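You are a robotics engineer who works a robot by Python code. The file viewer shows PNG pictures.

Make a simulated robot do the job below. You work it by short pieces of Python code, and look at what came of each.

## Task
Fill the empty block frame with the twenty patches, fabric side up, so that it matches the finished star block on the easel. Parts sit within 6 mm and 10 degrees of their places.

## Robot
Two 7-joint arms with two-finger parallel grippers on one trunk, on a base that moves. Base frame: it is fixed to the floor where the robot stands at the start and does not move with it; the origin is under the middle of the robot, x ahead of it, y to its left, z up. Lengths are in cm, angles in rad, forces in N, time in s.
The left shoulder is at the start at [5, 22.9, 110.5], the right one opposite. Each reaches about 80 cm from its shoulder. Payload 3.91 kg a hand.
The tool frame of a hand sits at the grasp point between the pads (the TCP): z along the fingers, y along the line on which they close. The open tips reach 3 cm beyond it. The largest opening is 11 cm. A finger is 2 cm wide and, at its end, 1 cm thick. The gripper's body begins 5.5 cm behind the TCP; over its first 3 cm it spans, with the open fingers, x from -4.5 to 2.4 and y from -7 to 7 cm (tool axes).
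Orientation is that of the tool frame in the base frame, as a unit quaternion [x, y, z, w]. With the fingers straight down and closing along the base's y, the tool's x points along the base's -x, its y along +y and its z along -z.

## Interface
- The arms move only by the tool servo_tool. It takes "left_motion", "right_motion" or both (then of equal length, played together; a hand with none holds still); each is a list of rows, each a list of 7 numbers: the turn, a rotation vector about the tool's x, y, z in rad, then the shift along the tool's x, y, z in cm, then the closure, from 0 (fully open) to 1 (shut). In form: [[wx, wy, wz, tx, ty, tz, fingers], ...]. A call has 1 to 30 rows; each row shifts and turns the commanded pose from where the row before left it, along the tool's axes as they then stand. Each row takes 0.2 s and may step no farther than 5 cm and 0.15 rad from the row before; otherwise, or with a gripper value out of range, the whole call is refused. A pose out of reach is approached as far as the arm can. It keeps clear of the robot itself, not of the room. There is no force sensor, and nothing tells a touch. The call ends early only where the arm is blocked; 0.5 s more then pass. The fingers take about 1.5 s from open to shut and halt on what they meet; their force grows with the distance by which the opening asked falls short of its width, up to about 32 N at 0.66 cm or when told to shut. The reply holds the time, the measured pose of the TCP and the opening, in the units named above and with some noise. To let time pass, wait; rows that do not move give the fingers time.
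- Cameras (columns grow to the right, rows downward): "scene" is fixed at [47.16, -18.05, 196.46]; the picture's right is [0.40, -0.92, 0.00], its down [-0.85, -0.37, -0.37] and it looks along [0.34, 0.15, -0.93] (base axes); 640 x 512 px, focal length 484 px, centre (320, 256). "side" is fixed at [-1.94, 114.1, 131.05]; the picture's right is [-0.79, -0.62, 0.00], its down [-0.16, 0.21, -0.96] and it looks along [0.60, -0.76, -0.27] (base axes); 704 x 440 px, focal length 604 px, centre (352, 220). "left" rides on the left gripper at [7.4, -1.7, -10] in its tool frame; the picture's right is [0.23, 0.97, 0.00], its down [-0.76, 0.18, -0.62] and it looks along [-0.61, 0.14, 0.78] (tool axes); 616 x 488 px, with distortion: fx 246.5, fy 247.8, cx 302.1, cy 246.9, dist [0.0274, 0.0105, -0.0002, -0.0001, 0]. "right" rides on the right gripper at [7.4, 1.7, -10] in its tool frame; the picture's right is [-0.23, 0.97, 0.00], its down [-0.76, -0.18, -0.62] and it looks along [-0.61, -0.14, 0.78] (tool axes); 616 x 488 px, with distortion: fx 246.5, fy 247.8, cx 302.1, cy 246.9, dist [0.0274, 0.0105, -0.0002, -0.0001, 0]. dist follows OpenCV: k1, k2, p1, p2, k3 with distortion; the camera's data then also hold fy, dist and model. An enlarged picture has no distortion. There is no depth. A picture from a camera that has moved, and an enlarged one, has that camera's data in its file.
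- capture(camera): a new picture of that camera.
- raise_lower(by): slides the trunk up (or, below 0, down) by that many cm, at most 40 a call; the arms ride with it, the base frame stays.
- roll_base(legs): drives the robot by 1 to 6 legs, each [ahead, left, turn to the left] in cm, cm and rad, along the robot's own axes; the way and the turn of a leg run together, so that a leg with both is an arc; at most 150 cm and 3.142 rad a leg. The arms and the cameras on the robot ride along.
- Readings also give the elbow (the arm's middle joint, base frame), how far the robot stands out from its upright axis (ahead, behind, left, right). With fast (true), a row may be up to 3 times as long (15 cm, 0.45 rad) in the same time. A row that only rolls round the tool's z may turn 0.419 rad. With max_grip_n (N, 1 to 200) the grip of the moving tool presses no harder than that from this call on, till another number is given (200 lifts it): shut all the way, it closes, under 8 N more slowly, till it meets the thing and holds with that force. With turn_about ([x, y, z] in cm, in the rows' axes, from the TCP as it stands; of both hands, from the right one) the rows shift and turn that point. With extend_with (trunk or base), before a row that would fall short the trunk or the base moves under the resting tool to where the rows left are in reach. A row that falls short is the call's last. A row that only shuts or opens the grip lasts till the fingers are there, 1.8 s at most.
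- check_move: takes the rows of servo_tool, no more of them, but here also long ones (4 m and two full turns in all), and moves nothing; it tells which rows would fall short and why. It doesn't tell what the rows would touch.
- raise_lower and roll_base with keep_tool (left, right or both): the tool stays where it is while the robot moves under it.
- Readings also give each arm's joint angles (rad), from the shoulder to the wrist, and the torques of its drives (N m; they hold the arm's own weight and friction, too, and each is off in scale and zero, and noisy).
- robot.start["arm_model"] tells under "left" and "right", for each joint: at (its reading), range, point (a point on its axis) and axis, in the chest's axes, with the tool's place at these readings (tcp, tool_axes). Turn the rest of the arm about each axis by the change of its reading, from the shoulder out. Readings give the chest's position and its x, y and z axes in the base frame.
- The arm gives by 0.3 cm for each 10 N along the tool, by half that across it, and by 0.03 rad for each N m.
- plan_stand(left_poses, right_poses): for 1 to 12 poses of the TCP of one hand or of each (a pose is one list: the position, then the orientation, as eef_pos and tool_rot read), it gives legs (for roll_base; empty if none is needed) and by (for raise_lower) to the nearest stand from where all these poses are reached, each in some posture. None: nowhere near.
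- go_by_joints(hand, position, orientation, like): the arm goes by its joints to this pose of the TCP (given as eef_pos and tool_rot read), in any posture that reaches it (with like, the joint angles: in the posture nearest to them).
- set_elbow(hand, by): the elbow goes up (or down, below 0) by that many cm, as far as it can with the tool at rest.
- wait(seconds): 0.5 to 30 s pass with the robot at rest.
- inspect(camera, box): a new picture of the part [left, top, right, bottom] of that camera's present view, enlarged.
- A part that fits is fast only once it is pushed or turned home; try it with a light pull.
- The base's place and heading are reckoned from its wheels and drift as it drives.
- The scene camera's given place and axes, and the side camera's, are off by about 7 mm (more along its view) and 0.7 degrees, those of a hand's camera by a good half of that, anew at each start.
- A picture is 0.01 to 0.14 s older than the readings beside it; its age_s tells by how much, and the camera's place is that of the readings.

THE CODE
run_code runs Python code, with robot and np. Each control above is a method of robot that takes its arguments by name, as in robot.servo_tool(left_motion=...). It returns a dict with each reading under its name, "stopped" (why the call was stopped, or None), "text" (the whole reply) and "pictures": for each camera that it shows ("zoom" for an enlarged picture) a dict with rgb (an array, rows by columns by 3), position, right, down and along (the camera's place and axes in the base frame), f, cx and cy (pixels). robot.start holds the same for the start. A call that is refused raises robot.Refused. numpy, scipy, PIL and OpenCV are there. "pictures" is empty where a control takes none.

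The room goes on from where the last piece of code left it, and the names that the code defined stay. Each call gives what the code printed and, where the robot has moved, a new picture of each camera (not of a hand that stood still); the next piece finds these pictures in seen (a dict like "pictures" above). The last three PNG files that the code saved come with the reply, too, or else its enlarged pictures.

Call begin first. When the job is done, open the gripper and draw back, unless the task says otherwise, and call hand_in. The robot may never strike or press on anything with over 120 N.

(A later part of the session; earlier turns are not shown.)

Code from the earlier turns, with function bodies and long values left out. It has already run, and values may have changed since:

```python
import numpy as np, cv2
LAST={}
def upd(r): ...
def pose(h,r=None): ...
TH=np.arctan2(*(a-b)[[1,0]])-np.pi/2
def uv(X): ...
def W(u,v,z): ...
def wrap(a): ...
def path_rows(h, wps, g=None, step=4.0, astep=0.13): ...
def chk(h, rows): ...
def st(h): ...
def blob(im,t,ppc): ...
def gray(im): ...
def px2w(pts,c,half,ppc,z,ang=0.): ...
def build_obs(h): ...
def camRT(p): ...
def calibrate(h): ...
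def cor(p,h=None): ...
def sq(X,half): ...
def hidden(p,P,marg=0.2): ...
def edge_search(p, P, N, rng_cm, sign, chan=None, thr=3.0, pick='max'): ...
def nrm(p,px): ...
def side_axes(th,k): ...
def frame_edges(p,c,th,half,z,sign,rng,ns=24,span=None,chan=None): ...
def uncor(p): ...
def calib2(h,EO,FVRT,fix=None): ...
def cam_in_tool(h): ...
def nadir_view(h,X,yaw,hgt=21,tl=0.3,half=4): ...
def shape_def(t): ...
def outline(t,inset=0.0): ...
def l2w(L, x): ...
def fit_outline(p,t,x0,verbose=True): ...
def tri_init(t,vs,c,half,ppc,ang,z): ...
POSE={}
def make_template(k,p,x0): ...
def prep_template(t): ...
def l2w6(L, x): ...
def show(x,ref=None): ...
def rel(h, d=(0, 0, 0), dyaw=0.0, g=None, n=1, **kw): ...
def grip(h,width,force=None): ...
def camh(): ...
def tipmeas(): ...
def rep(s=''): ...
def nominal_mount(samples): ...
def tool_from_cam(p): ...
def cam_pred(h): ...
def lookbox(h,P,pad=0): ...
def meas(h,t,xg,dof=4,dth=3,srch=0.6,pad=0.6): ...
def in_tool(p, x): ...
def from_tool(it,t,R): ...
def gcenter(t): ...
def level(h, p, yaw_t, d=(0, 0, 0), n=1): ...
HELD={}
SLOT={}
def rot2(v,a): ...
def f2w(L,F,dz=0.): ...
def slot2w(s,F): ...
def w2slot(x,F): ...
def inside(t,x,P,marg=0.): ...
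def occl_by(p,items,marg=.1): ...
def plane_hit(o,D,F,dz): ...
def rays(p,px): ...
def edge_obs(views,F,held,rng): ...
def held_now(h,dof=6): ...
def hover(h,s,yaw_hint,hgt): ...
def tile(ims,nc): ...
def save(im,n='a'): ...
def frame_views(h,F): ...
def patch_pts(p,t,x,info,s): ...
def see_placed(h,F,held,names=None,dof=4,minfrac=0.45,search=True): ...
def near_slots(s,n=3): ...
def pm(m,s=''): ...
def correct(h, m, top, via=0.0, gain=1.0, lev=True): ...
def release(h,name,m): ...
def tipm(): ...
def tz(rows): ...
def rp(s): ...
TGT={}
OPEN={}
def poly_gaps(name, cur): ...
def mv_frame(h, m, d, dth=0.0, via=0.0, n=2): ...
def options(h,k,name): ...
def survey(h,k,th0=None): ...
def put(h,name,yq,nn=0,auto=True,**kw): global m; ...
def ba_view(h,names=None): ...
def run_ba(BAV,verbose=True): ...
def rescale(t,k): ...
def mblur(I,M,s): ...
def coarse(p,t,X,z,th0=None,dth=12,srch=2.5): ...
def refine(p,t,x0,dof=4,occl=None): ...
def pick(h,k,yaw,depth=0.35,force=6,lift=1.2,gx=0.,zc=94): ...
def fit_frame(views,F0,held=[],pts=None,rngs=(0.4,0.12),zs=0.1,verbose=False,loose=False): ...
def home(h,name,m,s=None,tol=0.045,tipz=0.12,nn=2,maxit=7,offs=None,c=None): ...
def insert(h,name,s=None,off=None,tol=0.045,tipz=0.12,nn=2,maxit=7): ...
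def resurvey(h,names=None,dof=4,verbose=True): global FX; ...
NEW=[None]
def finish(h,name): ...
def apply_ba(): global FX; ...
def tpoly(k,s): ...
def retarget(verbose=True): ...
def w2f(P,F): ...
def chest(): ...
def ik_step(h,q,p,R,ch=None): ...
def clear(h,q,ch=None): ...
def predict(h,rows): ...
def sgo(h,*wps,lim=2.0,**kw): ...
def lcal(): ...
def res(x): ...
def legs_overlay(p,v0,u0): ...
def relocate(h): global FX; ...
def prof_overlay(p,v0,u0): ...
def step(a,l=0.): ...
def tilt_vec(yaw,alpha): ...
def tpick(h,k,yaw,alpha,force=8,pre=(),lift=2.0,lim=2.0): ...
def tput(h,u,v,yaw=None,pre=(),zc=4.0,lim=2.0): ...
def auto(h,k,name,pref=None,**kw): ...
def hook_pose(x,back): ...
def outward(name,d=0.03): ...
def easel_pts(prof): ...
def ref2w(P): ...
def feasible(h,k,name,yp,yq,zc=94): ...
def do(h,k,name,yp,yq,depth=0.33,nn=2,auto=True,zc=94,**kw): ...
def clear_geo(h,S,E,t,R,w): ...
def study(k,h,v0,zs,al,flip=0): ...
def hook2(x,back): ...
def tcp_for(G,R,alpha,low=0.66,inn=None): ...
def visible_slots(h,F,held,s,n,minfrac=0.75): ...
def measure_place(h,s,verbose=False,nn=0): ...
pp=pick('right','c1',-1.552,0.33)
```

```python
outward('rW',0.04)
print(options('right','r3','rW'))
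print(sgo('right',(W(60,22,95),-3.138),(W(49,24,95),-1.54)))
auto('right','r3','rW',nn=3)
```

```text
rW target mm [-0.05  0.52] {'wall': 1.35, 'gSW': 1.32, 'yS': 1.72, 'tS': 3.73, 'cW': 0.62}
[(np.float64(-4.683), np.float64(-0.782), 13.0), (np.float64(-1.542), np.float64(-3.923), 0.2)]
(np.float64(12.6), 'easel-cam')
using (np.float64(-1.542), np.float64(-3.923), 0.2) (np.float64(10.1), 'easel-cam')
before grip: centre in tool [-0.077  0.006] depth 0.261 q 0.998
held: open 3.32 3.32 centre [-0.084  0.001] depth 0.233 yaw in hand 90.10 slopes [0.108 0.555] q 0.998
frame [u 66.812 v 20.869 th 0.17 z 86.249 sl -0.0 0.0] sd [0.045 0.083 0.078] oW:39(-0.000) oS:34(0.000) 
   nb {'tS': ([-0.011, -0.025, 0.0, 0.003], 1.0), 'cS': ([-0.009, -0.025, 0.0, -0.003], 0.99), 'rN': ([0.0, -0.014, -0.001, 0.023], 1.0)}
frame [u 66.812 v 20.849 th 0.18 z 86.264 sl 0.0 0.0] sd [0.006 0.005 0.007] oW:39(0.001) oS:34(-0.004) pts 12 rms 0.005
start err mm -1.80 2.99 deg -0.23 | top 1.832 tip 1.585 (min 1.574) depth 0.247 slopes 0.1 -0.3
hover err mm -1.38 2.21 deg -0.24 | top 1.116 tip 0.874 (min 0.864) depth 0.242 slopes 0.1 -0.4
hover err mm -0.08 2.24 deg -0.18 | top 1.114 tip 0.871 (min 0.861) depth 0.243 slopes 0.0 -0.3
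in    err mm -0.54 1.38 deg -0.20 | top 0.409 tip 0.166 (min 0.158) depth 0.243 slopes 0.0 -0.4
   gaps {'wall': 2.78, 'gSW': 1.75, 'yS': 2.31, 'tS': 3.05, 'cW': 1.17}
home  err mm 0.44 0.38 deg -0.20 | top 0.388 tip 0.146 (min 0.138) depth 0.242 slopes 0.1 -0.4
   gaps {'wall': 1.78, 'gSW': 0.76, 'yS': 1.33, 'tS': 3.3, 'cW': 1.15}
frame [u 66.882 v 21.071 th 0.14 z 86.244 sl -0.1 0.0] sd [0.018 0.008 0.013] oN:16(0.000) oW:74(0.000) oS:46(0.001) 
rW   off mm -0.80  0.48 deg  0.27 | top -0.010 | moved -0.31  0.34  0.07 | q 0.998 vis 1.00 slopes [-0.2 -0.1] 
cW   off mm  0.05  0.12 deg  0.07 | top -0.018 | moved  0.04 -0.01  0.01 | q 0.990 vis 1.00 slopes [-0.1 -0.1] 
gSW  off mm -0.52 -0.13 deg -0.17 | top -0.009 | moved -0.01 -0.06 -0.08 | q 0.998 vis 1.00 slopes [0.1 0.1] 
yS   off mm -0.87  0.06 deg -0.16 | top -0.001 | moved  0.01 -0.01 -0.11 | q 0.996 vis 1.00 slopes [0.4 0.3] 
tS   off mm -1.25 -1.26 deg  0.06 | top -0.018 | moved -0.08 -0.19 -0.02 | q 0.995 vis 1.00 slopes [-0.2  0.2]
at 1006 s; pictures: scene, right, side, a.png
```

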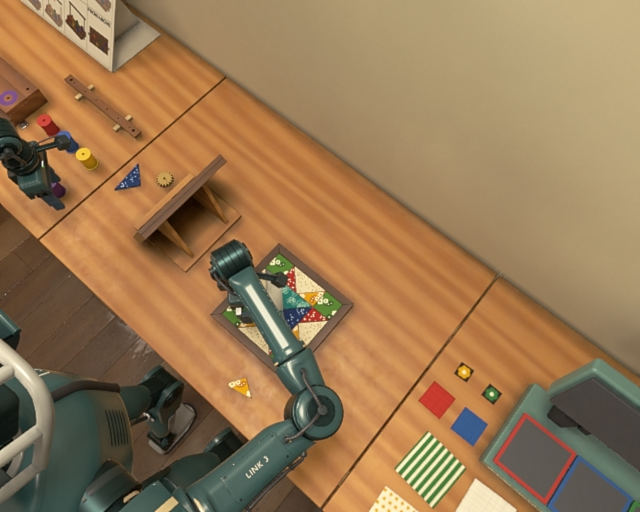

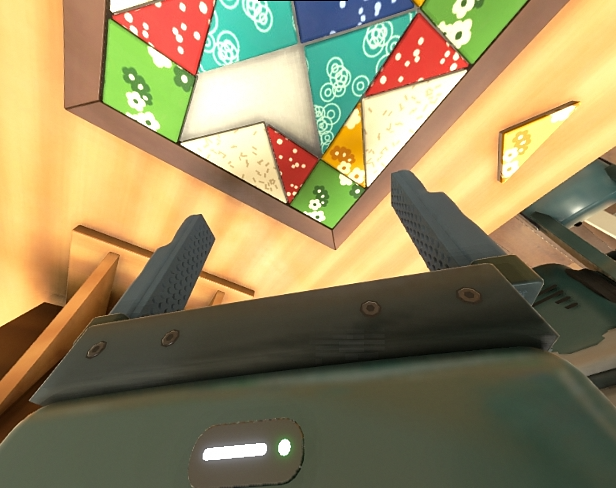

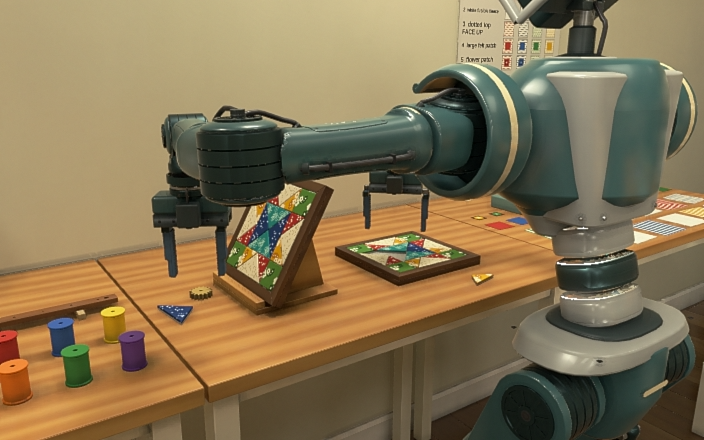

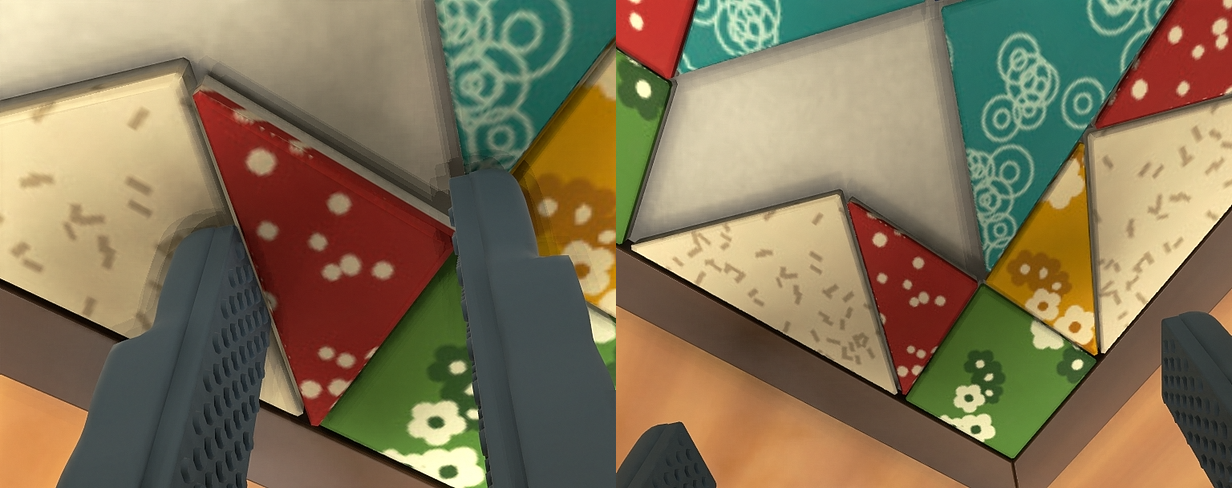

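```python
outward('yW',0.04)
print(options('right','y4','yW'))
auto('right','y4','yW',nn=3)
```

```text
yW target mm [-0.54  0.23] {'wall': 1.64, 'gNW': 0.98, 'rN': 1.67, 'tN': 2.55, 'cW': 0.39, 'rW': 2.53}
[(np.float64(-1.346), np.float64(-2.353), 10.2)]
using (np.float64(-1.346), np.float64(-2.353), 10.2) (np.float64(11.8), 'easel-body')
before grip: centre in tool [0.025 0.095] depth 0.290 q 0.996
held: open 3.31 3.31 centre [-0.01   0.001] depth 0.275 yaw in hand 89.76 slopes [-0.222  0.298] q 0.995
frame [u 66.838 v 21.040 th 0.19 z 86.220 sl 0.0 0.0] sd [0.017 0.011 0.099] oN:62(-0.000) oW:55(-0.000) 
   nb {'gNW': ([0.01, 0.003, -0.0, -0.054], 1.0), 'cN': ([0.001, -0.004, -0.001, -0.084], 0.99), 'yN': ([0.003, 0.014, -0.003, -0.068], 1.0)}
frame [u 66.844 v 21.048 th 0.18 z 86.152 sl 0.0 0.0] sd [0.003 0.004 0.011] oN:62(0.003) oW:55(0.001) pts 12 rms 0.004
start err mm 0.96 1.92 deg -0.17 | top 1.718 tip 1.427 (min 1.423) depth 0.291 slopes -0.1 -0.0
hover err mm 0.06 1.29 deg 0.37 | top 1.181 tip 0.883 (min 0.882) depth 0.298 slopes -0.1 -0.1
hover err mm 0.54 2.27 deg -0.16 | top 1.142 tip 0.859 (min 0.857) depth 0.283 slopes -0.1 -0.1
in    err mm 0.99 1.66 deg -0.14 | top 0.407 tip 0.115 (min 0.114) depth 0.291 slopes -0.1 -0.1
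   gaps {'wall': 3.27, 'gNW': 2.05, 'rN': 2.62, 'tN': 2.09, 'cW': 0.86, 'rW': 3.09}
home  err mm 0.51 -0.25 deg -0.19 | top 0.395 tip 0.108 (min 0.106) depth 0.287 slopes -0.1 -0.0
home  err mm -0.45 -0.89 deg -0.15 | top 0.376 tip 0.083 (min 0.081) depth 0.293 slopes 0.0 -0.1
home  err mm -0.02 0.82 deg -0.14 | top 0.474 tip 0.187 (min 0.186) depth 0.287 slopes -0.1 -0.2
home  err mm 0.03 0.60 deg -0.13 | top 0.512 tip 0.214 (min 0.214) depth 0.297 slopes -0.1 -0.0
   gaps {'wall': 2.22, 'gNW': 1.08, 'rN': 1.67, 'tN': 2.15, 'cW': 0.8, 'rW': 3.01}
frame [u 66.842 v 21.062 th 0.22 z 86.255 sl 0.0 0.0] sd [0.004 0.005 0.007] oN:81(0.000) oW:40(0.001) oS:8(-0.001) oE:7(0.001) 
yW   off mm -0.55 -0.39 deg  0.16 | top -0.021 | moved  0.02 -0.02  0.03 | q 0.996 vis 1.00 slopes [ 0.  -0.3] 
cW   off mm  0.02  0.07 deg  0.09 | top -0.026 | moved -0.03 -0.05  0.02 | q 0.989 vis 1.00 slopes [-0. -0.] 
gNW  off mm -0.33  0.66 deg  0.38 | top -0.006 | moved -0.01 -0.10  0.02 | q 0.997 vis 1.00 slopes [ 0.4 -0.6] 
rN   off mm  0.23  0.93 deg  0.00 | top 0.019 | moved -0.01 -0.08 -0.03 | q 0.998 vis 1.00 slopes [ 0.1 -0.2] 
tN   off mm  0.75 -0.29 deg  0.37 | top -0.014 | moved -0.01  0.01 -0.08 | q 0.999 vis 0.94 slopes [ 0.1 -0.1]
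at 1030 s; pictures: scene, right, side, a.png
```

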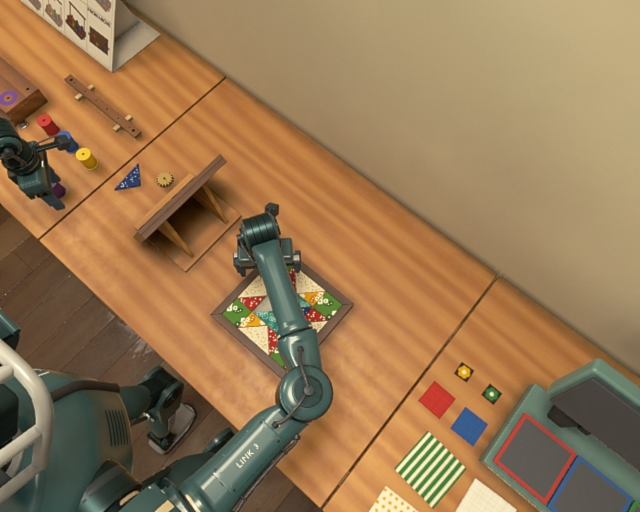

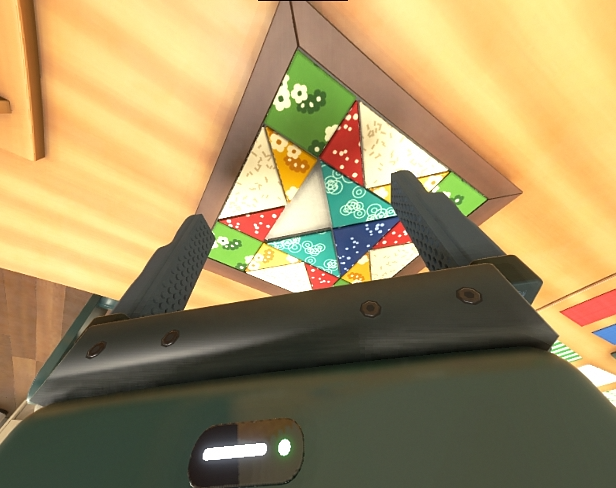

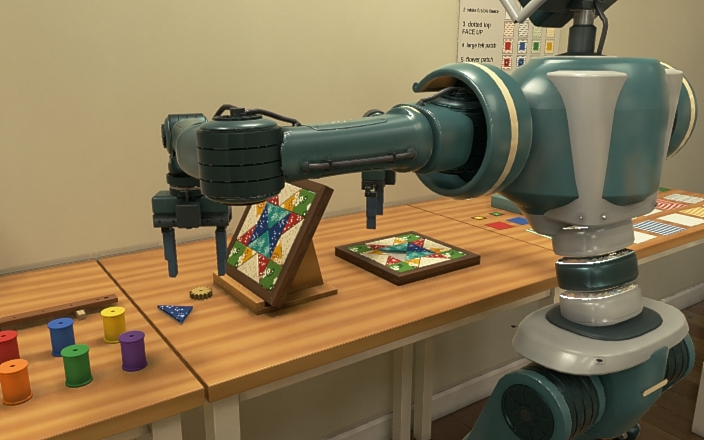

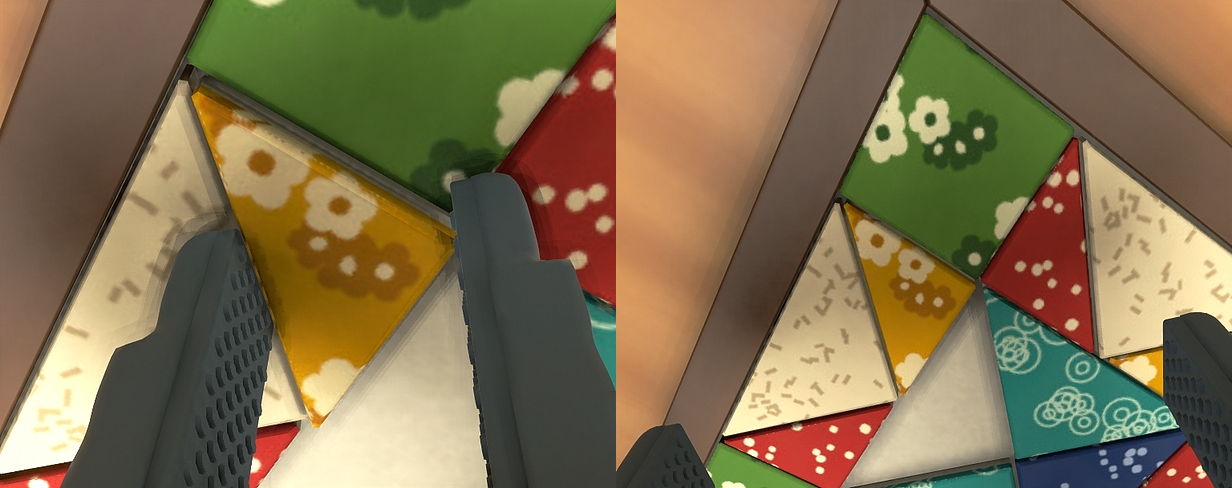

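```python
retarget();print(TGT['bW'],poly_gaps('bW',TGT['bW']))
print(sgo('right',(W(64,20,102),-2.0),(W(50,-26,102.5),-1.8)))
print([k for k in LAST.keys()])
print(LAST.get('chest'), )
print(clear('left',LAST['left_joint angles']),clear('right',LAST['right_joint angles']))
```

```text
targets mm {'bW': [-0.9, -0.6]} min gap 1.16
[-0.09   2.865 -1.571] {'gSW': 1.8, 'bE': 1.38, 'gNW': 2.85, 'rN': 3.24, 'tN': 1.51, 'yS': 2.03, 'tS': 1.57, 'cW': 2.36, 'rW': 1.96, 'yW': 1.06}
(np.float64(35.3), 'easel-cam')
['stopped', 'text', 't', 'left_eef_pos', 'left_tool_rot', 'left_opening', 'left_joint angles', 'left_joint torques', 'left_elbow', 'right_eef_pos', 'right_tool_rot', 'right_opening', 'right_joint angles', 'right_joint torques', 'right_elbow', "right joints allow a turn about the tool's z of", 'trunk travel left (down, up)', 'robot x, y, heading', 'stands out', 'chest position', 'chest axes', 'pictures']
None
(np.float64(14.6), 'easel-finger') (np.float64(49.7), 'easel-upper')
at 1034 s; pictures: scene, right, side
```

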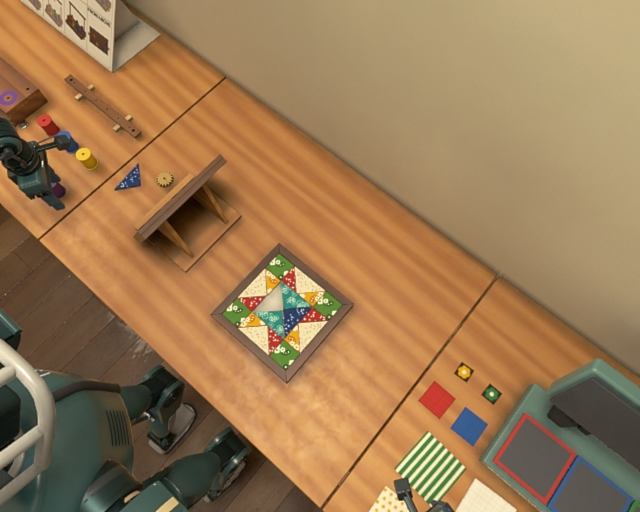

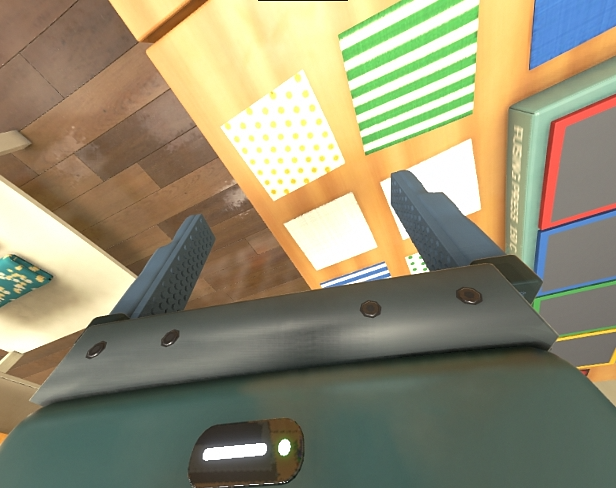

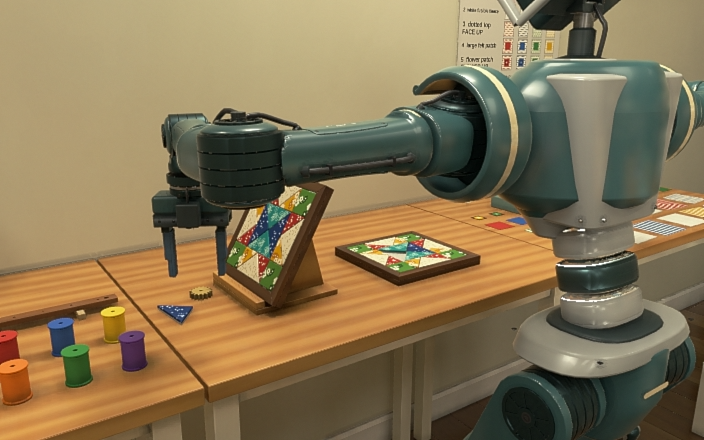

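```python
print(LAST['chest position'],LAST['trunk travel left (down, up)'])
r=upd(robot.raise_lower(by=float(126.5-LAST['chest position'][2])));print(r['stopped'],LAST['chest position'])
print(st('left'),LAST['left_elbow'],clear('left',LAST['left_joint angles']))
x=POSE['b1'];G=l2w(gcenter('b')[0],x)[0];print(show(x),uv(G))
yp=wrap(x[2]-TH-np.pi/2)%(2*np.pi);print(yp)
rows=path_rows('left',[(np.r_[G[:2],100],yp),(np.r_[G[:2],93],yp),(np.r_[G[:2],87.5],yp)])
print(chk('left',rows)[:300],min(predict('left',rows)))
```

```text
[25.56, 20.72, 119.88] [-42.2, 8.1]
None [25.36, 20.7, 126.91]
left uvz [ 51.791  76.154 106.21 ] yaw 2.6025 tilt mrad [-3.971  0.487] open 6.36 q [ 1.726  1.658 -1.768  1.895 -1.59   1.534 -0.309] elb [ 22.057  81.1   126.37 ] chest z 126.91
None [44.69, 71.18, 126.37] (np.float64(18.2), 'easel-finger')
[u 67.151 v 74.766 th -82.07 z 84.870] [67.207 74.366 84.87 ]
3.2799736927337566
every row is in reach (np.float64(6.6), 'easel-body')
at 1036 s; pictures: scene, right, left, side
```

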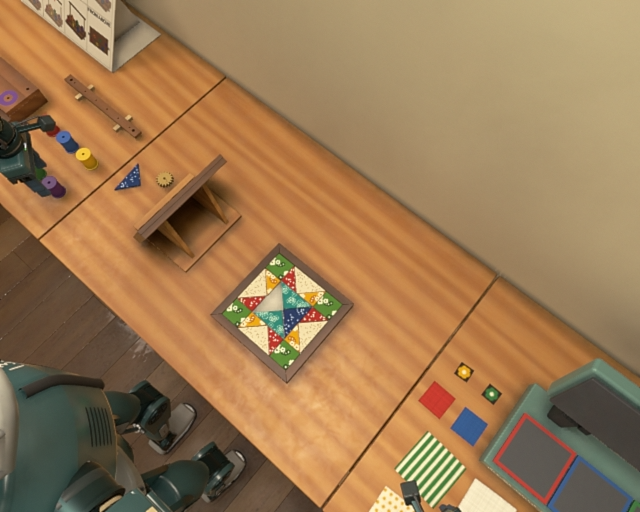

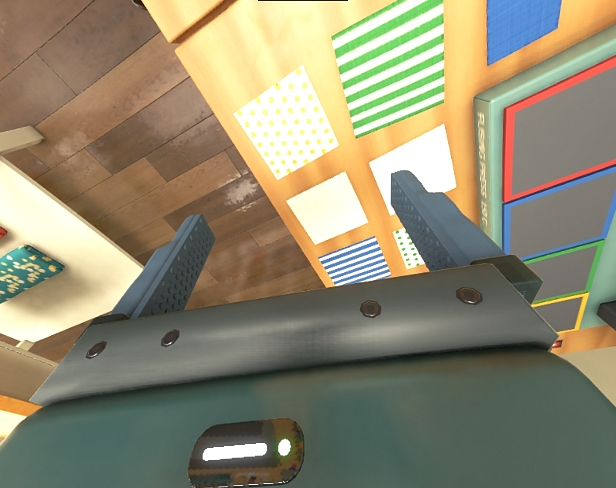

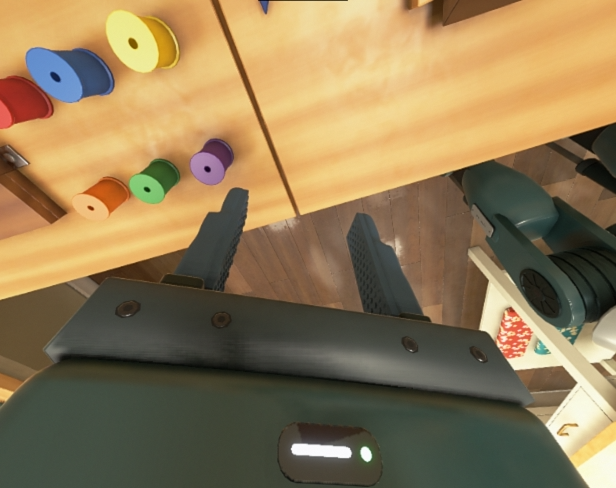

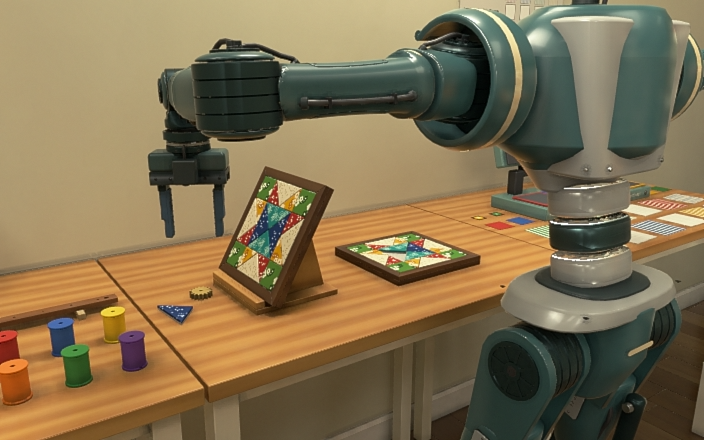

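```python
print(sgo('left',(np.r_[G[:2],100],yp),(np.r_[G[:2],94],yp)))
p=survey('left','b1',POSE['b1'][2]);save(p['rgb'])
```

```text
(np.float64(8.2), 'easel-finger')
b1 [u 67.209 v 74.719 th -82.10 z 84.808] q 0.993
at 1038 s; pictures: scene, left, side, a.png
```

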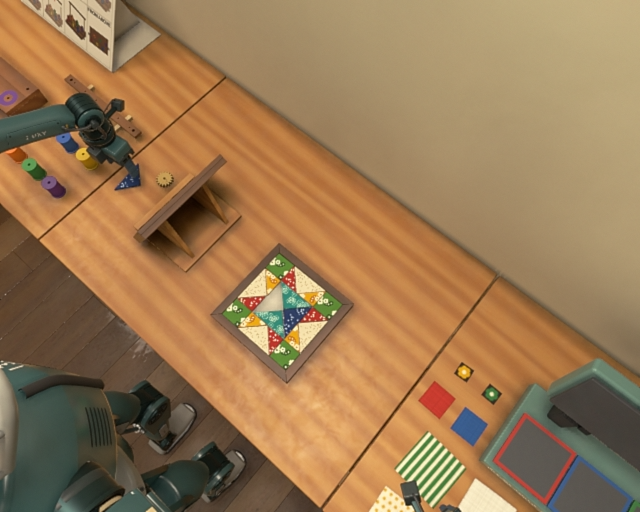

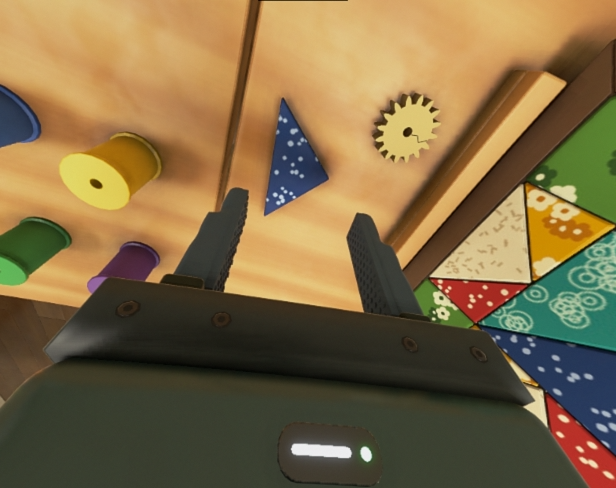

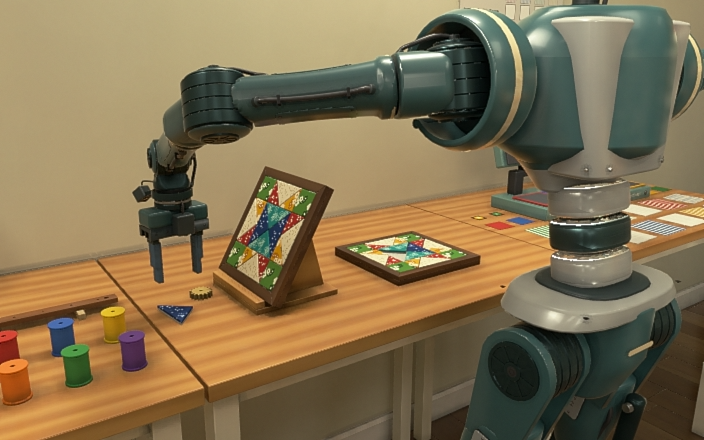

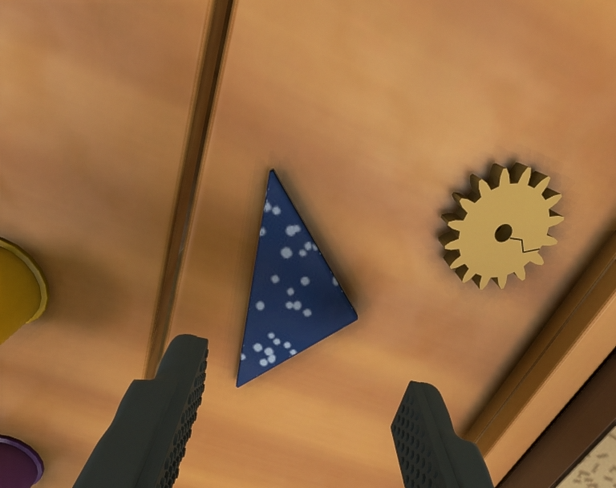

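```python
pp=pick('left','b1',yp,depth=0.45,zc=93);save(pp['rgb'])
```

```text
before grip: centre in tool [-0.005  0.021] depth 0.483 q 0.993
held: open 4.76 4.76 centre [-0.007  0.052] depth 0.510 yaw in hand 90.08 slopes [-0.413  0.132] q 0.992
at 1045 s; pictures: scene, left, side, a.png
```

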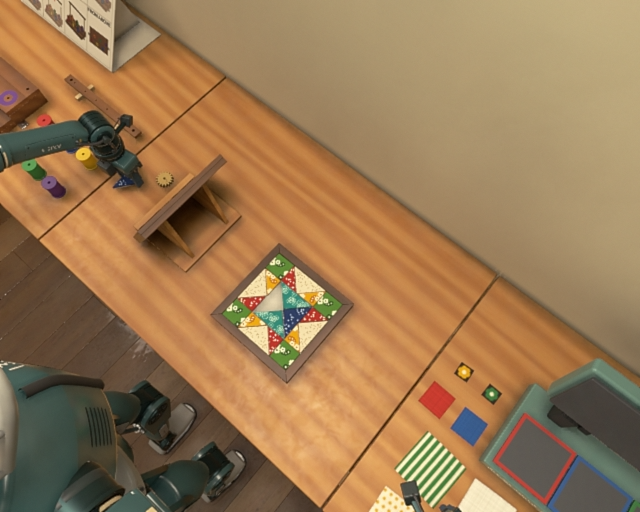

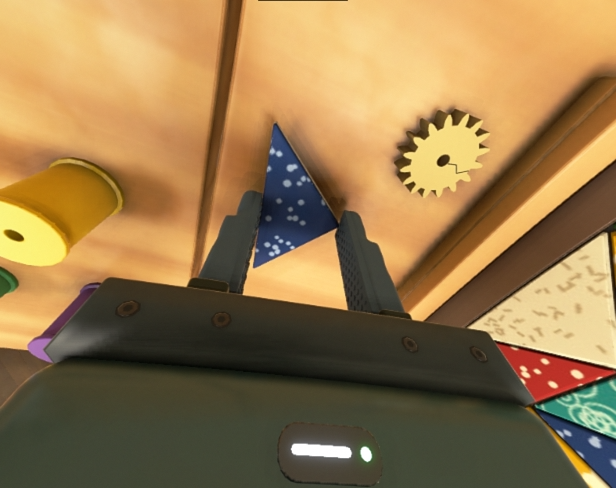

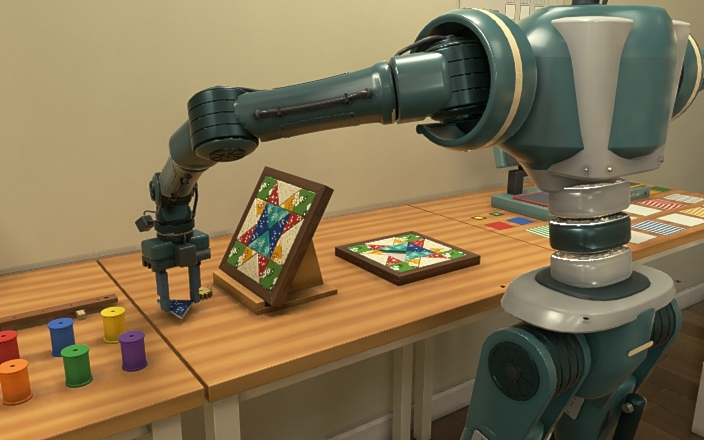

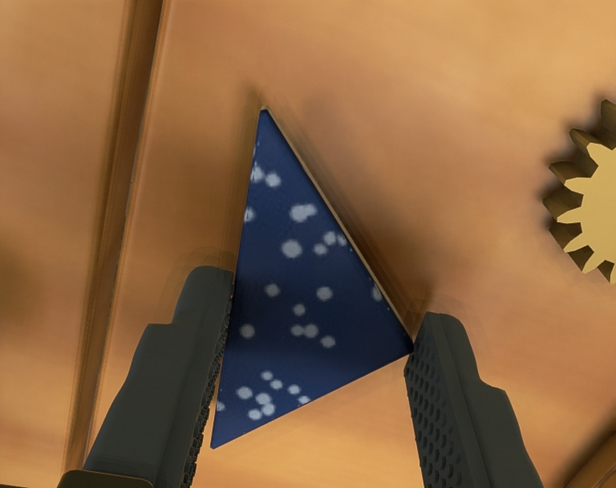

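```python
rel('left',(0,0,4.5),n=3)
print(sgo('left',(W(46,70,93),3.28),(W(44.8,68,93),4.6)))
print(st('left'))
print(sgo('left',(W(44.8,52,93),4.7)))
r=upd(robot.set_elbow(hand='left',by=12));print(r['stopped'])
print(st('left'),clear('left',LAST['left_joint angles']))
```

```text
(np.float64(6.4), 'easel-finger')
left uvz [44.847 67.95  93.01 ] yaw 4.6033 tilt mrad [-0.263  2.815] open 4.76 q [ 1.25   1.651 -1.827  2.182 -1.904  1.094  2.063] elb [ 22.23   81.184 126.61 ] chest z 126.77
None
(np.float64(3.1), 'easel-body')
None
left uvz [44.806 51.821 93.12 ] yaw 4.6993 tilt mrad [-1.997  4.003] open 4.76 q [ 1.803  1.021 -2.499  2.384 -2.059  0.997  2.998] elb [ 39.829  75.998 129.32 ] chest z 126.78
None (np.float64(3.0), 'easel-body')
at 1056 s; pictures: scene, left, side
```

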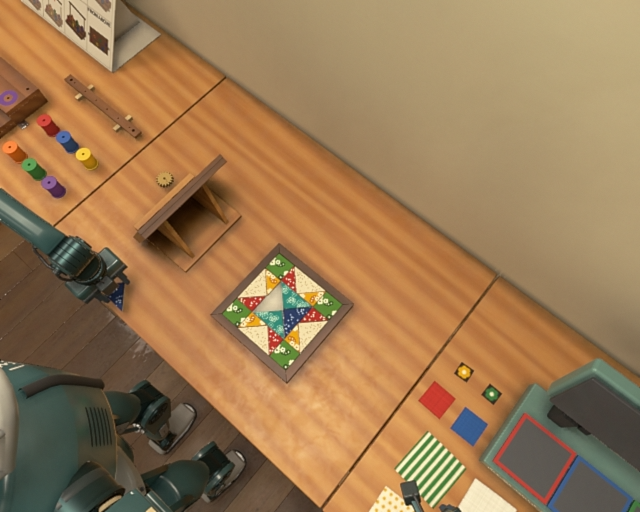

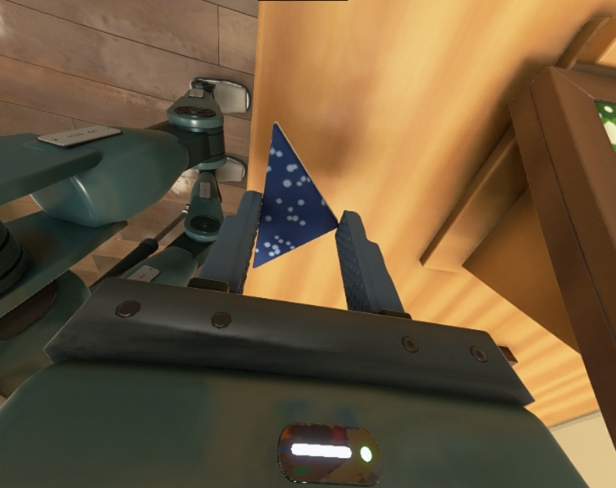

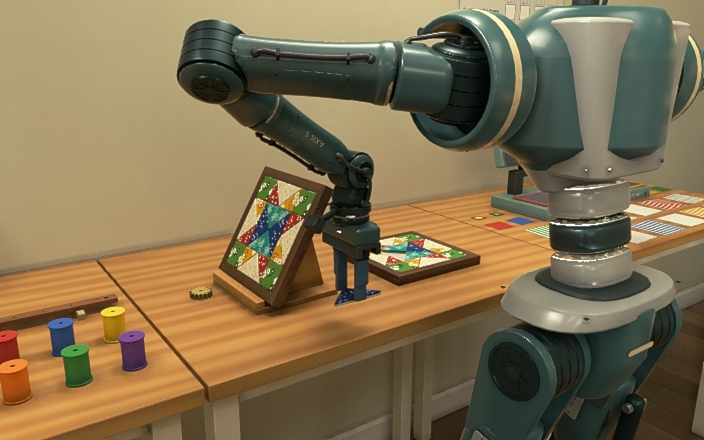

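```python
p=tput('left',47.5,33,yaw=4.3,pre=[(W(44.8,46,92.5),4.6),(W(45,41,92),4.4)],zc=3);save(p['rgb']);print(st('left'),clear('left',LAST['left_joint angles']))
```

```text
(np.float64(3.5), 'easel-body')
put b1 [u 47.463 v 33.195 th -23.55 z 84.844] q 0.992
left uvz [47.781 33.023 90.67 ] yaw 4.3014 tilt mrad [ 1.166 -4.317] open 6.37 q [ 1.274  0.44  -1.895  2.072 -2.04   1.328  2.885] elb [ 50.215  61.774 117.89 ] chest z 126.88
None (np.float64(5.1), 'easel-fore')
at 1064 s; pictures: scene, left, side, a.png
```

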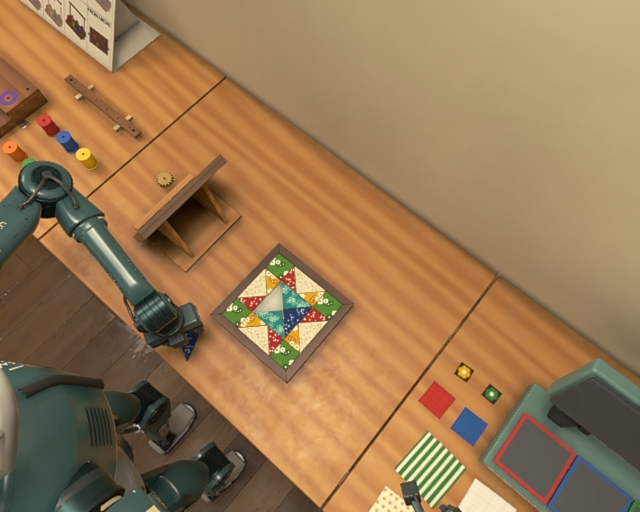

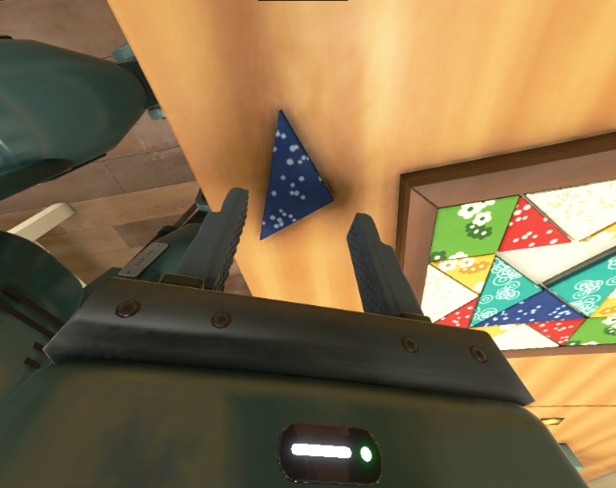

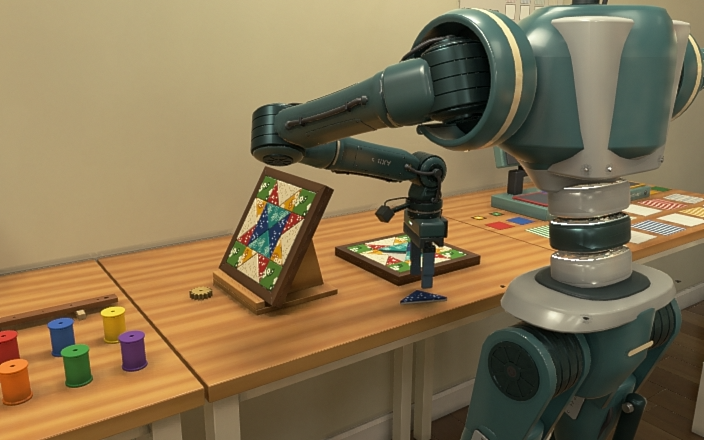

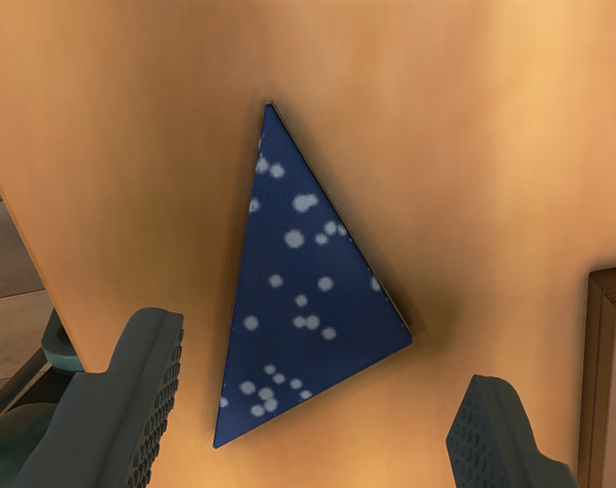

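```python
rel('left',(0,0,2.5),n=2)
r=upd(robot.set_elbow(hand='left',by=12));print(r['stopped'],st('left'))
print(sgo('left',(W(44.8,40,93),4.4)))
print(sgo('left',(W(44.3,48,93.5),4.55),(W(44.3,68,94),4.55)))
print(sgo('left',(W(48,72,106),3.8),(W(52,76,106),2.6)))
print(st('left'))
```

```text
left uvz [47.882 33.138 92.98 ] yaw 4.3014 tilt mrad [ 1.166 -4.317] open 6.37 q [ 1.585  0.323 -2.152  2.101 -1.881  1.079  3.005] elb [ 53.122  58.571 126.86 ] chest z 127.51
None None
(np.float64(7.7), 'easel-cam')
(np.float64(4.1), 'easel-body')
(np.float64(15.0), 'easel-finger')
left uvz [ 51.885  75.879 106.12 ] yaw 2.6025 tilt mrad [ 1.255 -6.201] open 6.37 q [ 1.515  1.651 -1.576  1.906 -1.59   1.511 -0.295] elb [ 22.114  81.222 127.16 ] chest z 126.95
None
at 1075 s; pictures: scene, left, side
```

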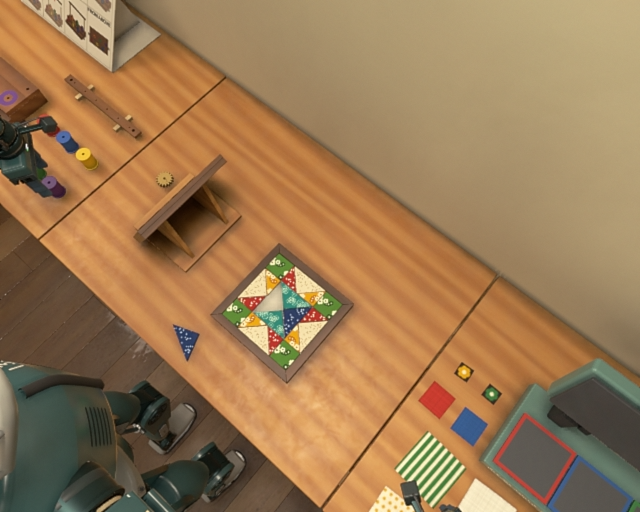

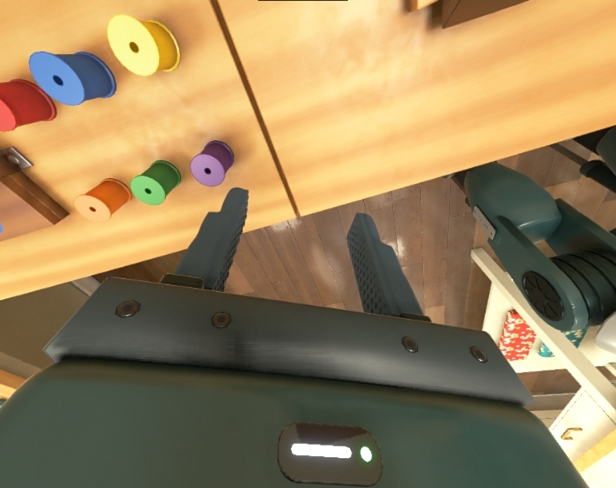

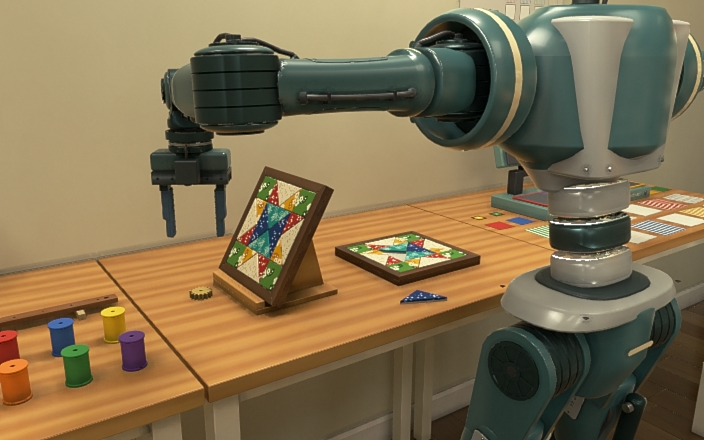

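```python
r=upd(robot.raise_lower(by=float(120.2-LAST['chest position'][2])));print(r['stopped'],LAST['chest position'])
print(sgo('right',(W(58,10,101),-2.4),(W(64.5,23,96),-3.138)))
NEW[0]=None
sp,F,vs=resurvey('right',['tN','tS','yW','rW','cW','bE','gNW','gSW'],dof=6)
retarget();print(TGT['bW'],poly_gaps('bW',TGT['bW']))
print(options('right','b1','bW'))
```

```text
None [25.51, 20.74, 120.08]
(np.float64(15.5), 'easel-body')
frame [u 66.886 v 21.075 th 0.02 z 86.259 sl -0.0 0.0] sd [0.011 0.008 0.006] oW:40(0.001) oS:80(0.000) oE:31(0.000) 
tN   off mm  1.07 -0.24 deg  0.45 | top -0.004 | moved  0.32  0.05  0.07 | q 0.999 vis 1.00 slopes [ 0.6 -0.1] 
tS   off mm -0.99 -1.24 deg  0.10 | top -0.017 | moved  0.26  0.02  0.04 | q 0.995 vis 1.00 slopes [-0.3  0. ] 
yW   off mm -0.29 -0.29 deg  0.15 | top 0.041 | moved  0.25  0.10 -0.01 | q 0.997 vis 1.00 slopes [ 0.2 -0.1] 
rW   off mm -0.60  0.58 deg  0.33 | top 0.021 | moved  0.20  0.10  0.06 | q 0.998 vis 1.00 slopes [ 0.1 -0.1] 
cW   off mm  0.24  0.21 deg  0.16 | top -0.010 | moved  0.23  0.14  0.06 | q 0.990 vis 1.00 slopes [ 0.1 -0.2] 
bE   off mm  0.38 -0.38 deg -0.02 | top 0.019 | moved  0.18 -0.18  0.02 | q 0.999 vis 1.00 slopes [0.  0.2] 
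gNW  off mm -0.02  0.79 deg  0.36 | top 0.032 | moved  0.31  0.14 -0.01 | q 0.999 vis 0.66 slopes [-0.3 -0.2] 
gSW  off mm -0.36 -0.01 deg -0.09 | top -0.004 | moved  0.16  0.12  0.08 | q 0.998 vis 1.00 slopes [-0.2  0. ] 
targets mm {'bW': [-0.7, -0.6]} min gap 1.18
[-0.067  2.873 -1.571] {'gSW': 1.83, 'bE': 1.52, 'gNW': 2.92, 'rN': 3.0, 'tN': 1.54, 'yS': 2.26, 'tS': 1.58, 'cW': 2.42, 'rW': 1.96, 'yW': 1.08}
[(np.float64(-1.982), np.float64(-3.139), 7.1)]
at 1081 s; pictures: scene, right, left, side, 2426_zoom.png, 2427_zoom.png, 2428_zoom.png
```

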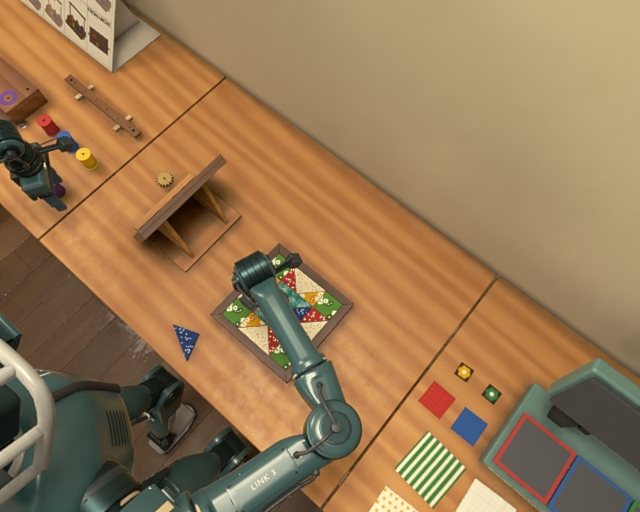

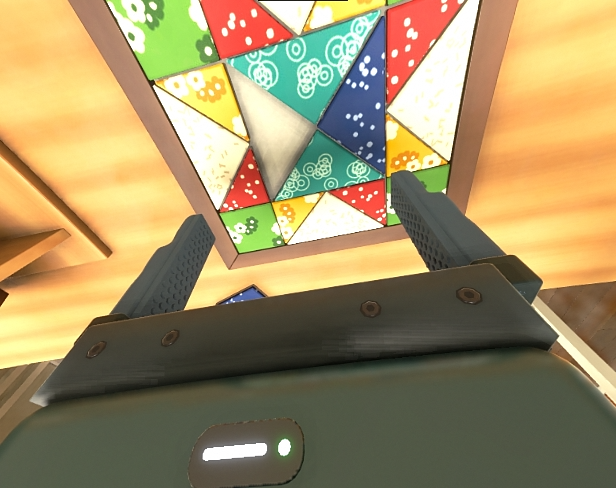

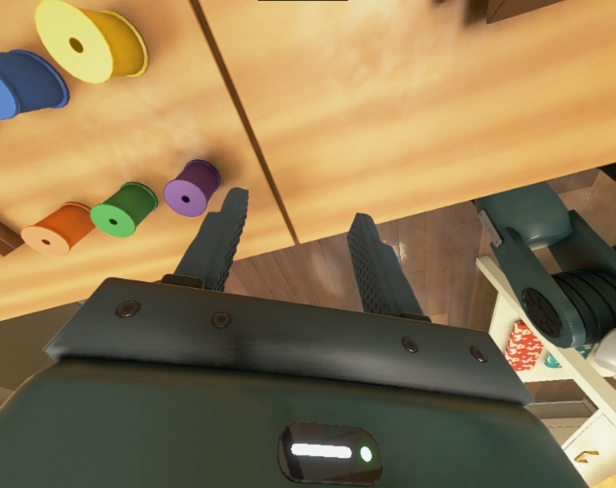

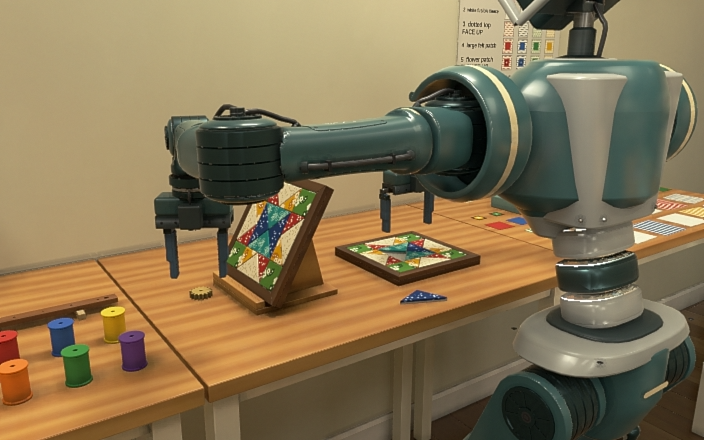

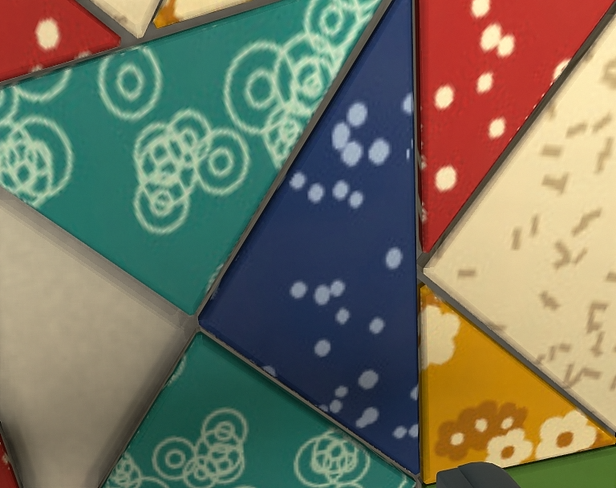

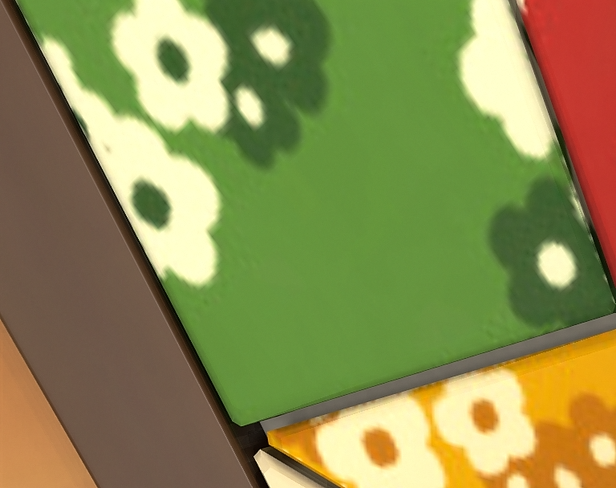

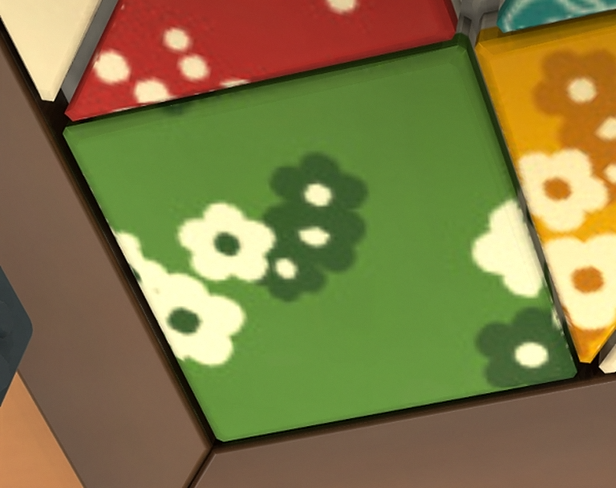

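```python
TGT['bW']=TGT['bW']+np.array([0,-0.015,0.002]);OPEN['bW']=np.zeros(2);print(poly_gaps('bW',TGT['bW']))
print(sgo('right',(W(50,24,95),-1.982),(W(47.8,32,94.5),-1.982)))
pp=pick('right','b1',-1.982,0.35);save(pp['rgb'])
```

```text
{'gSW': 1.79, 'bE': 1.38, 'gNW': 2.96, 'rN': 3.04, 'tN': 1.53, 'yS': 2.22, 'tS': 1.49, 'cW': 2.56, 'rW': 2.21, 'yW': 1.23}
(np.float64(5.7), 'easel-cam')
before grip: centre in tool [0.082 0.01 ] depth 0.291 q 0.994
held: open 4.77 4.76 centre [0.077 0.007] depth 0.281 yaw in hand 90.10 slopes [ 0.263 -0.115] q 0.993
at 1092 s; pictures: scene, right, side, a.png
```

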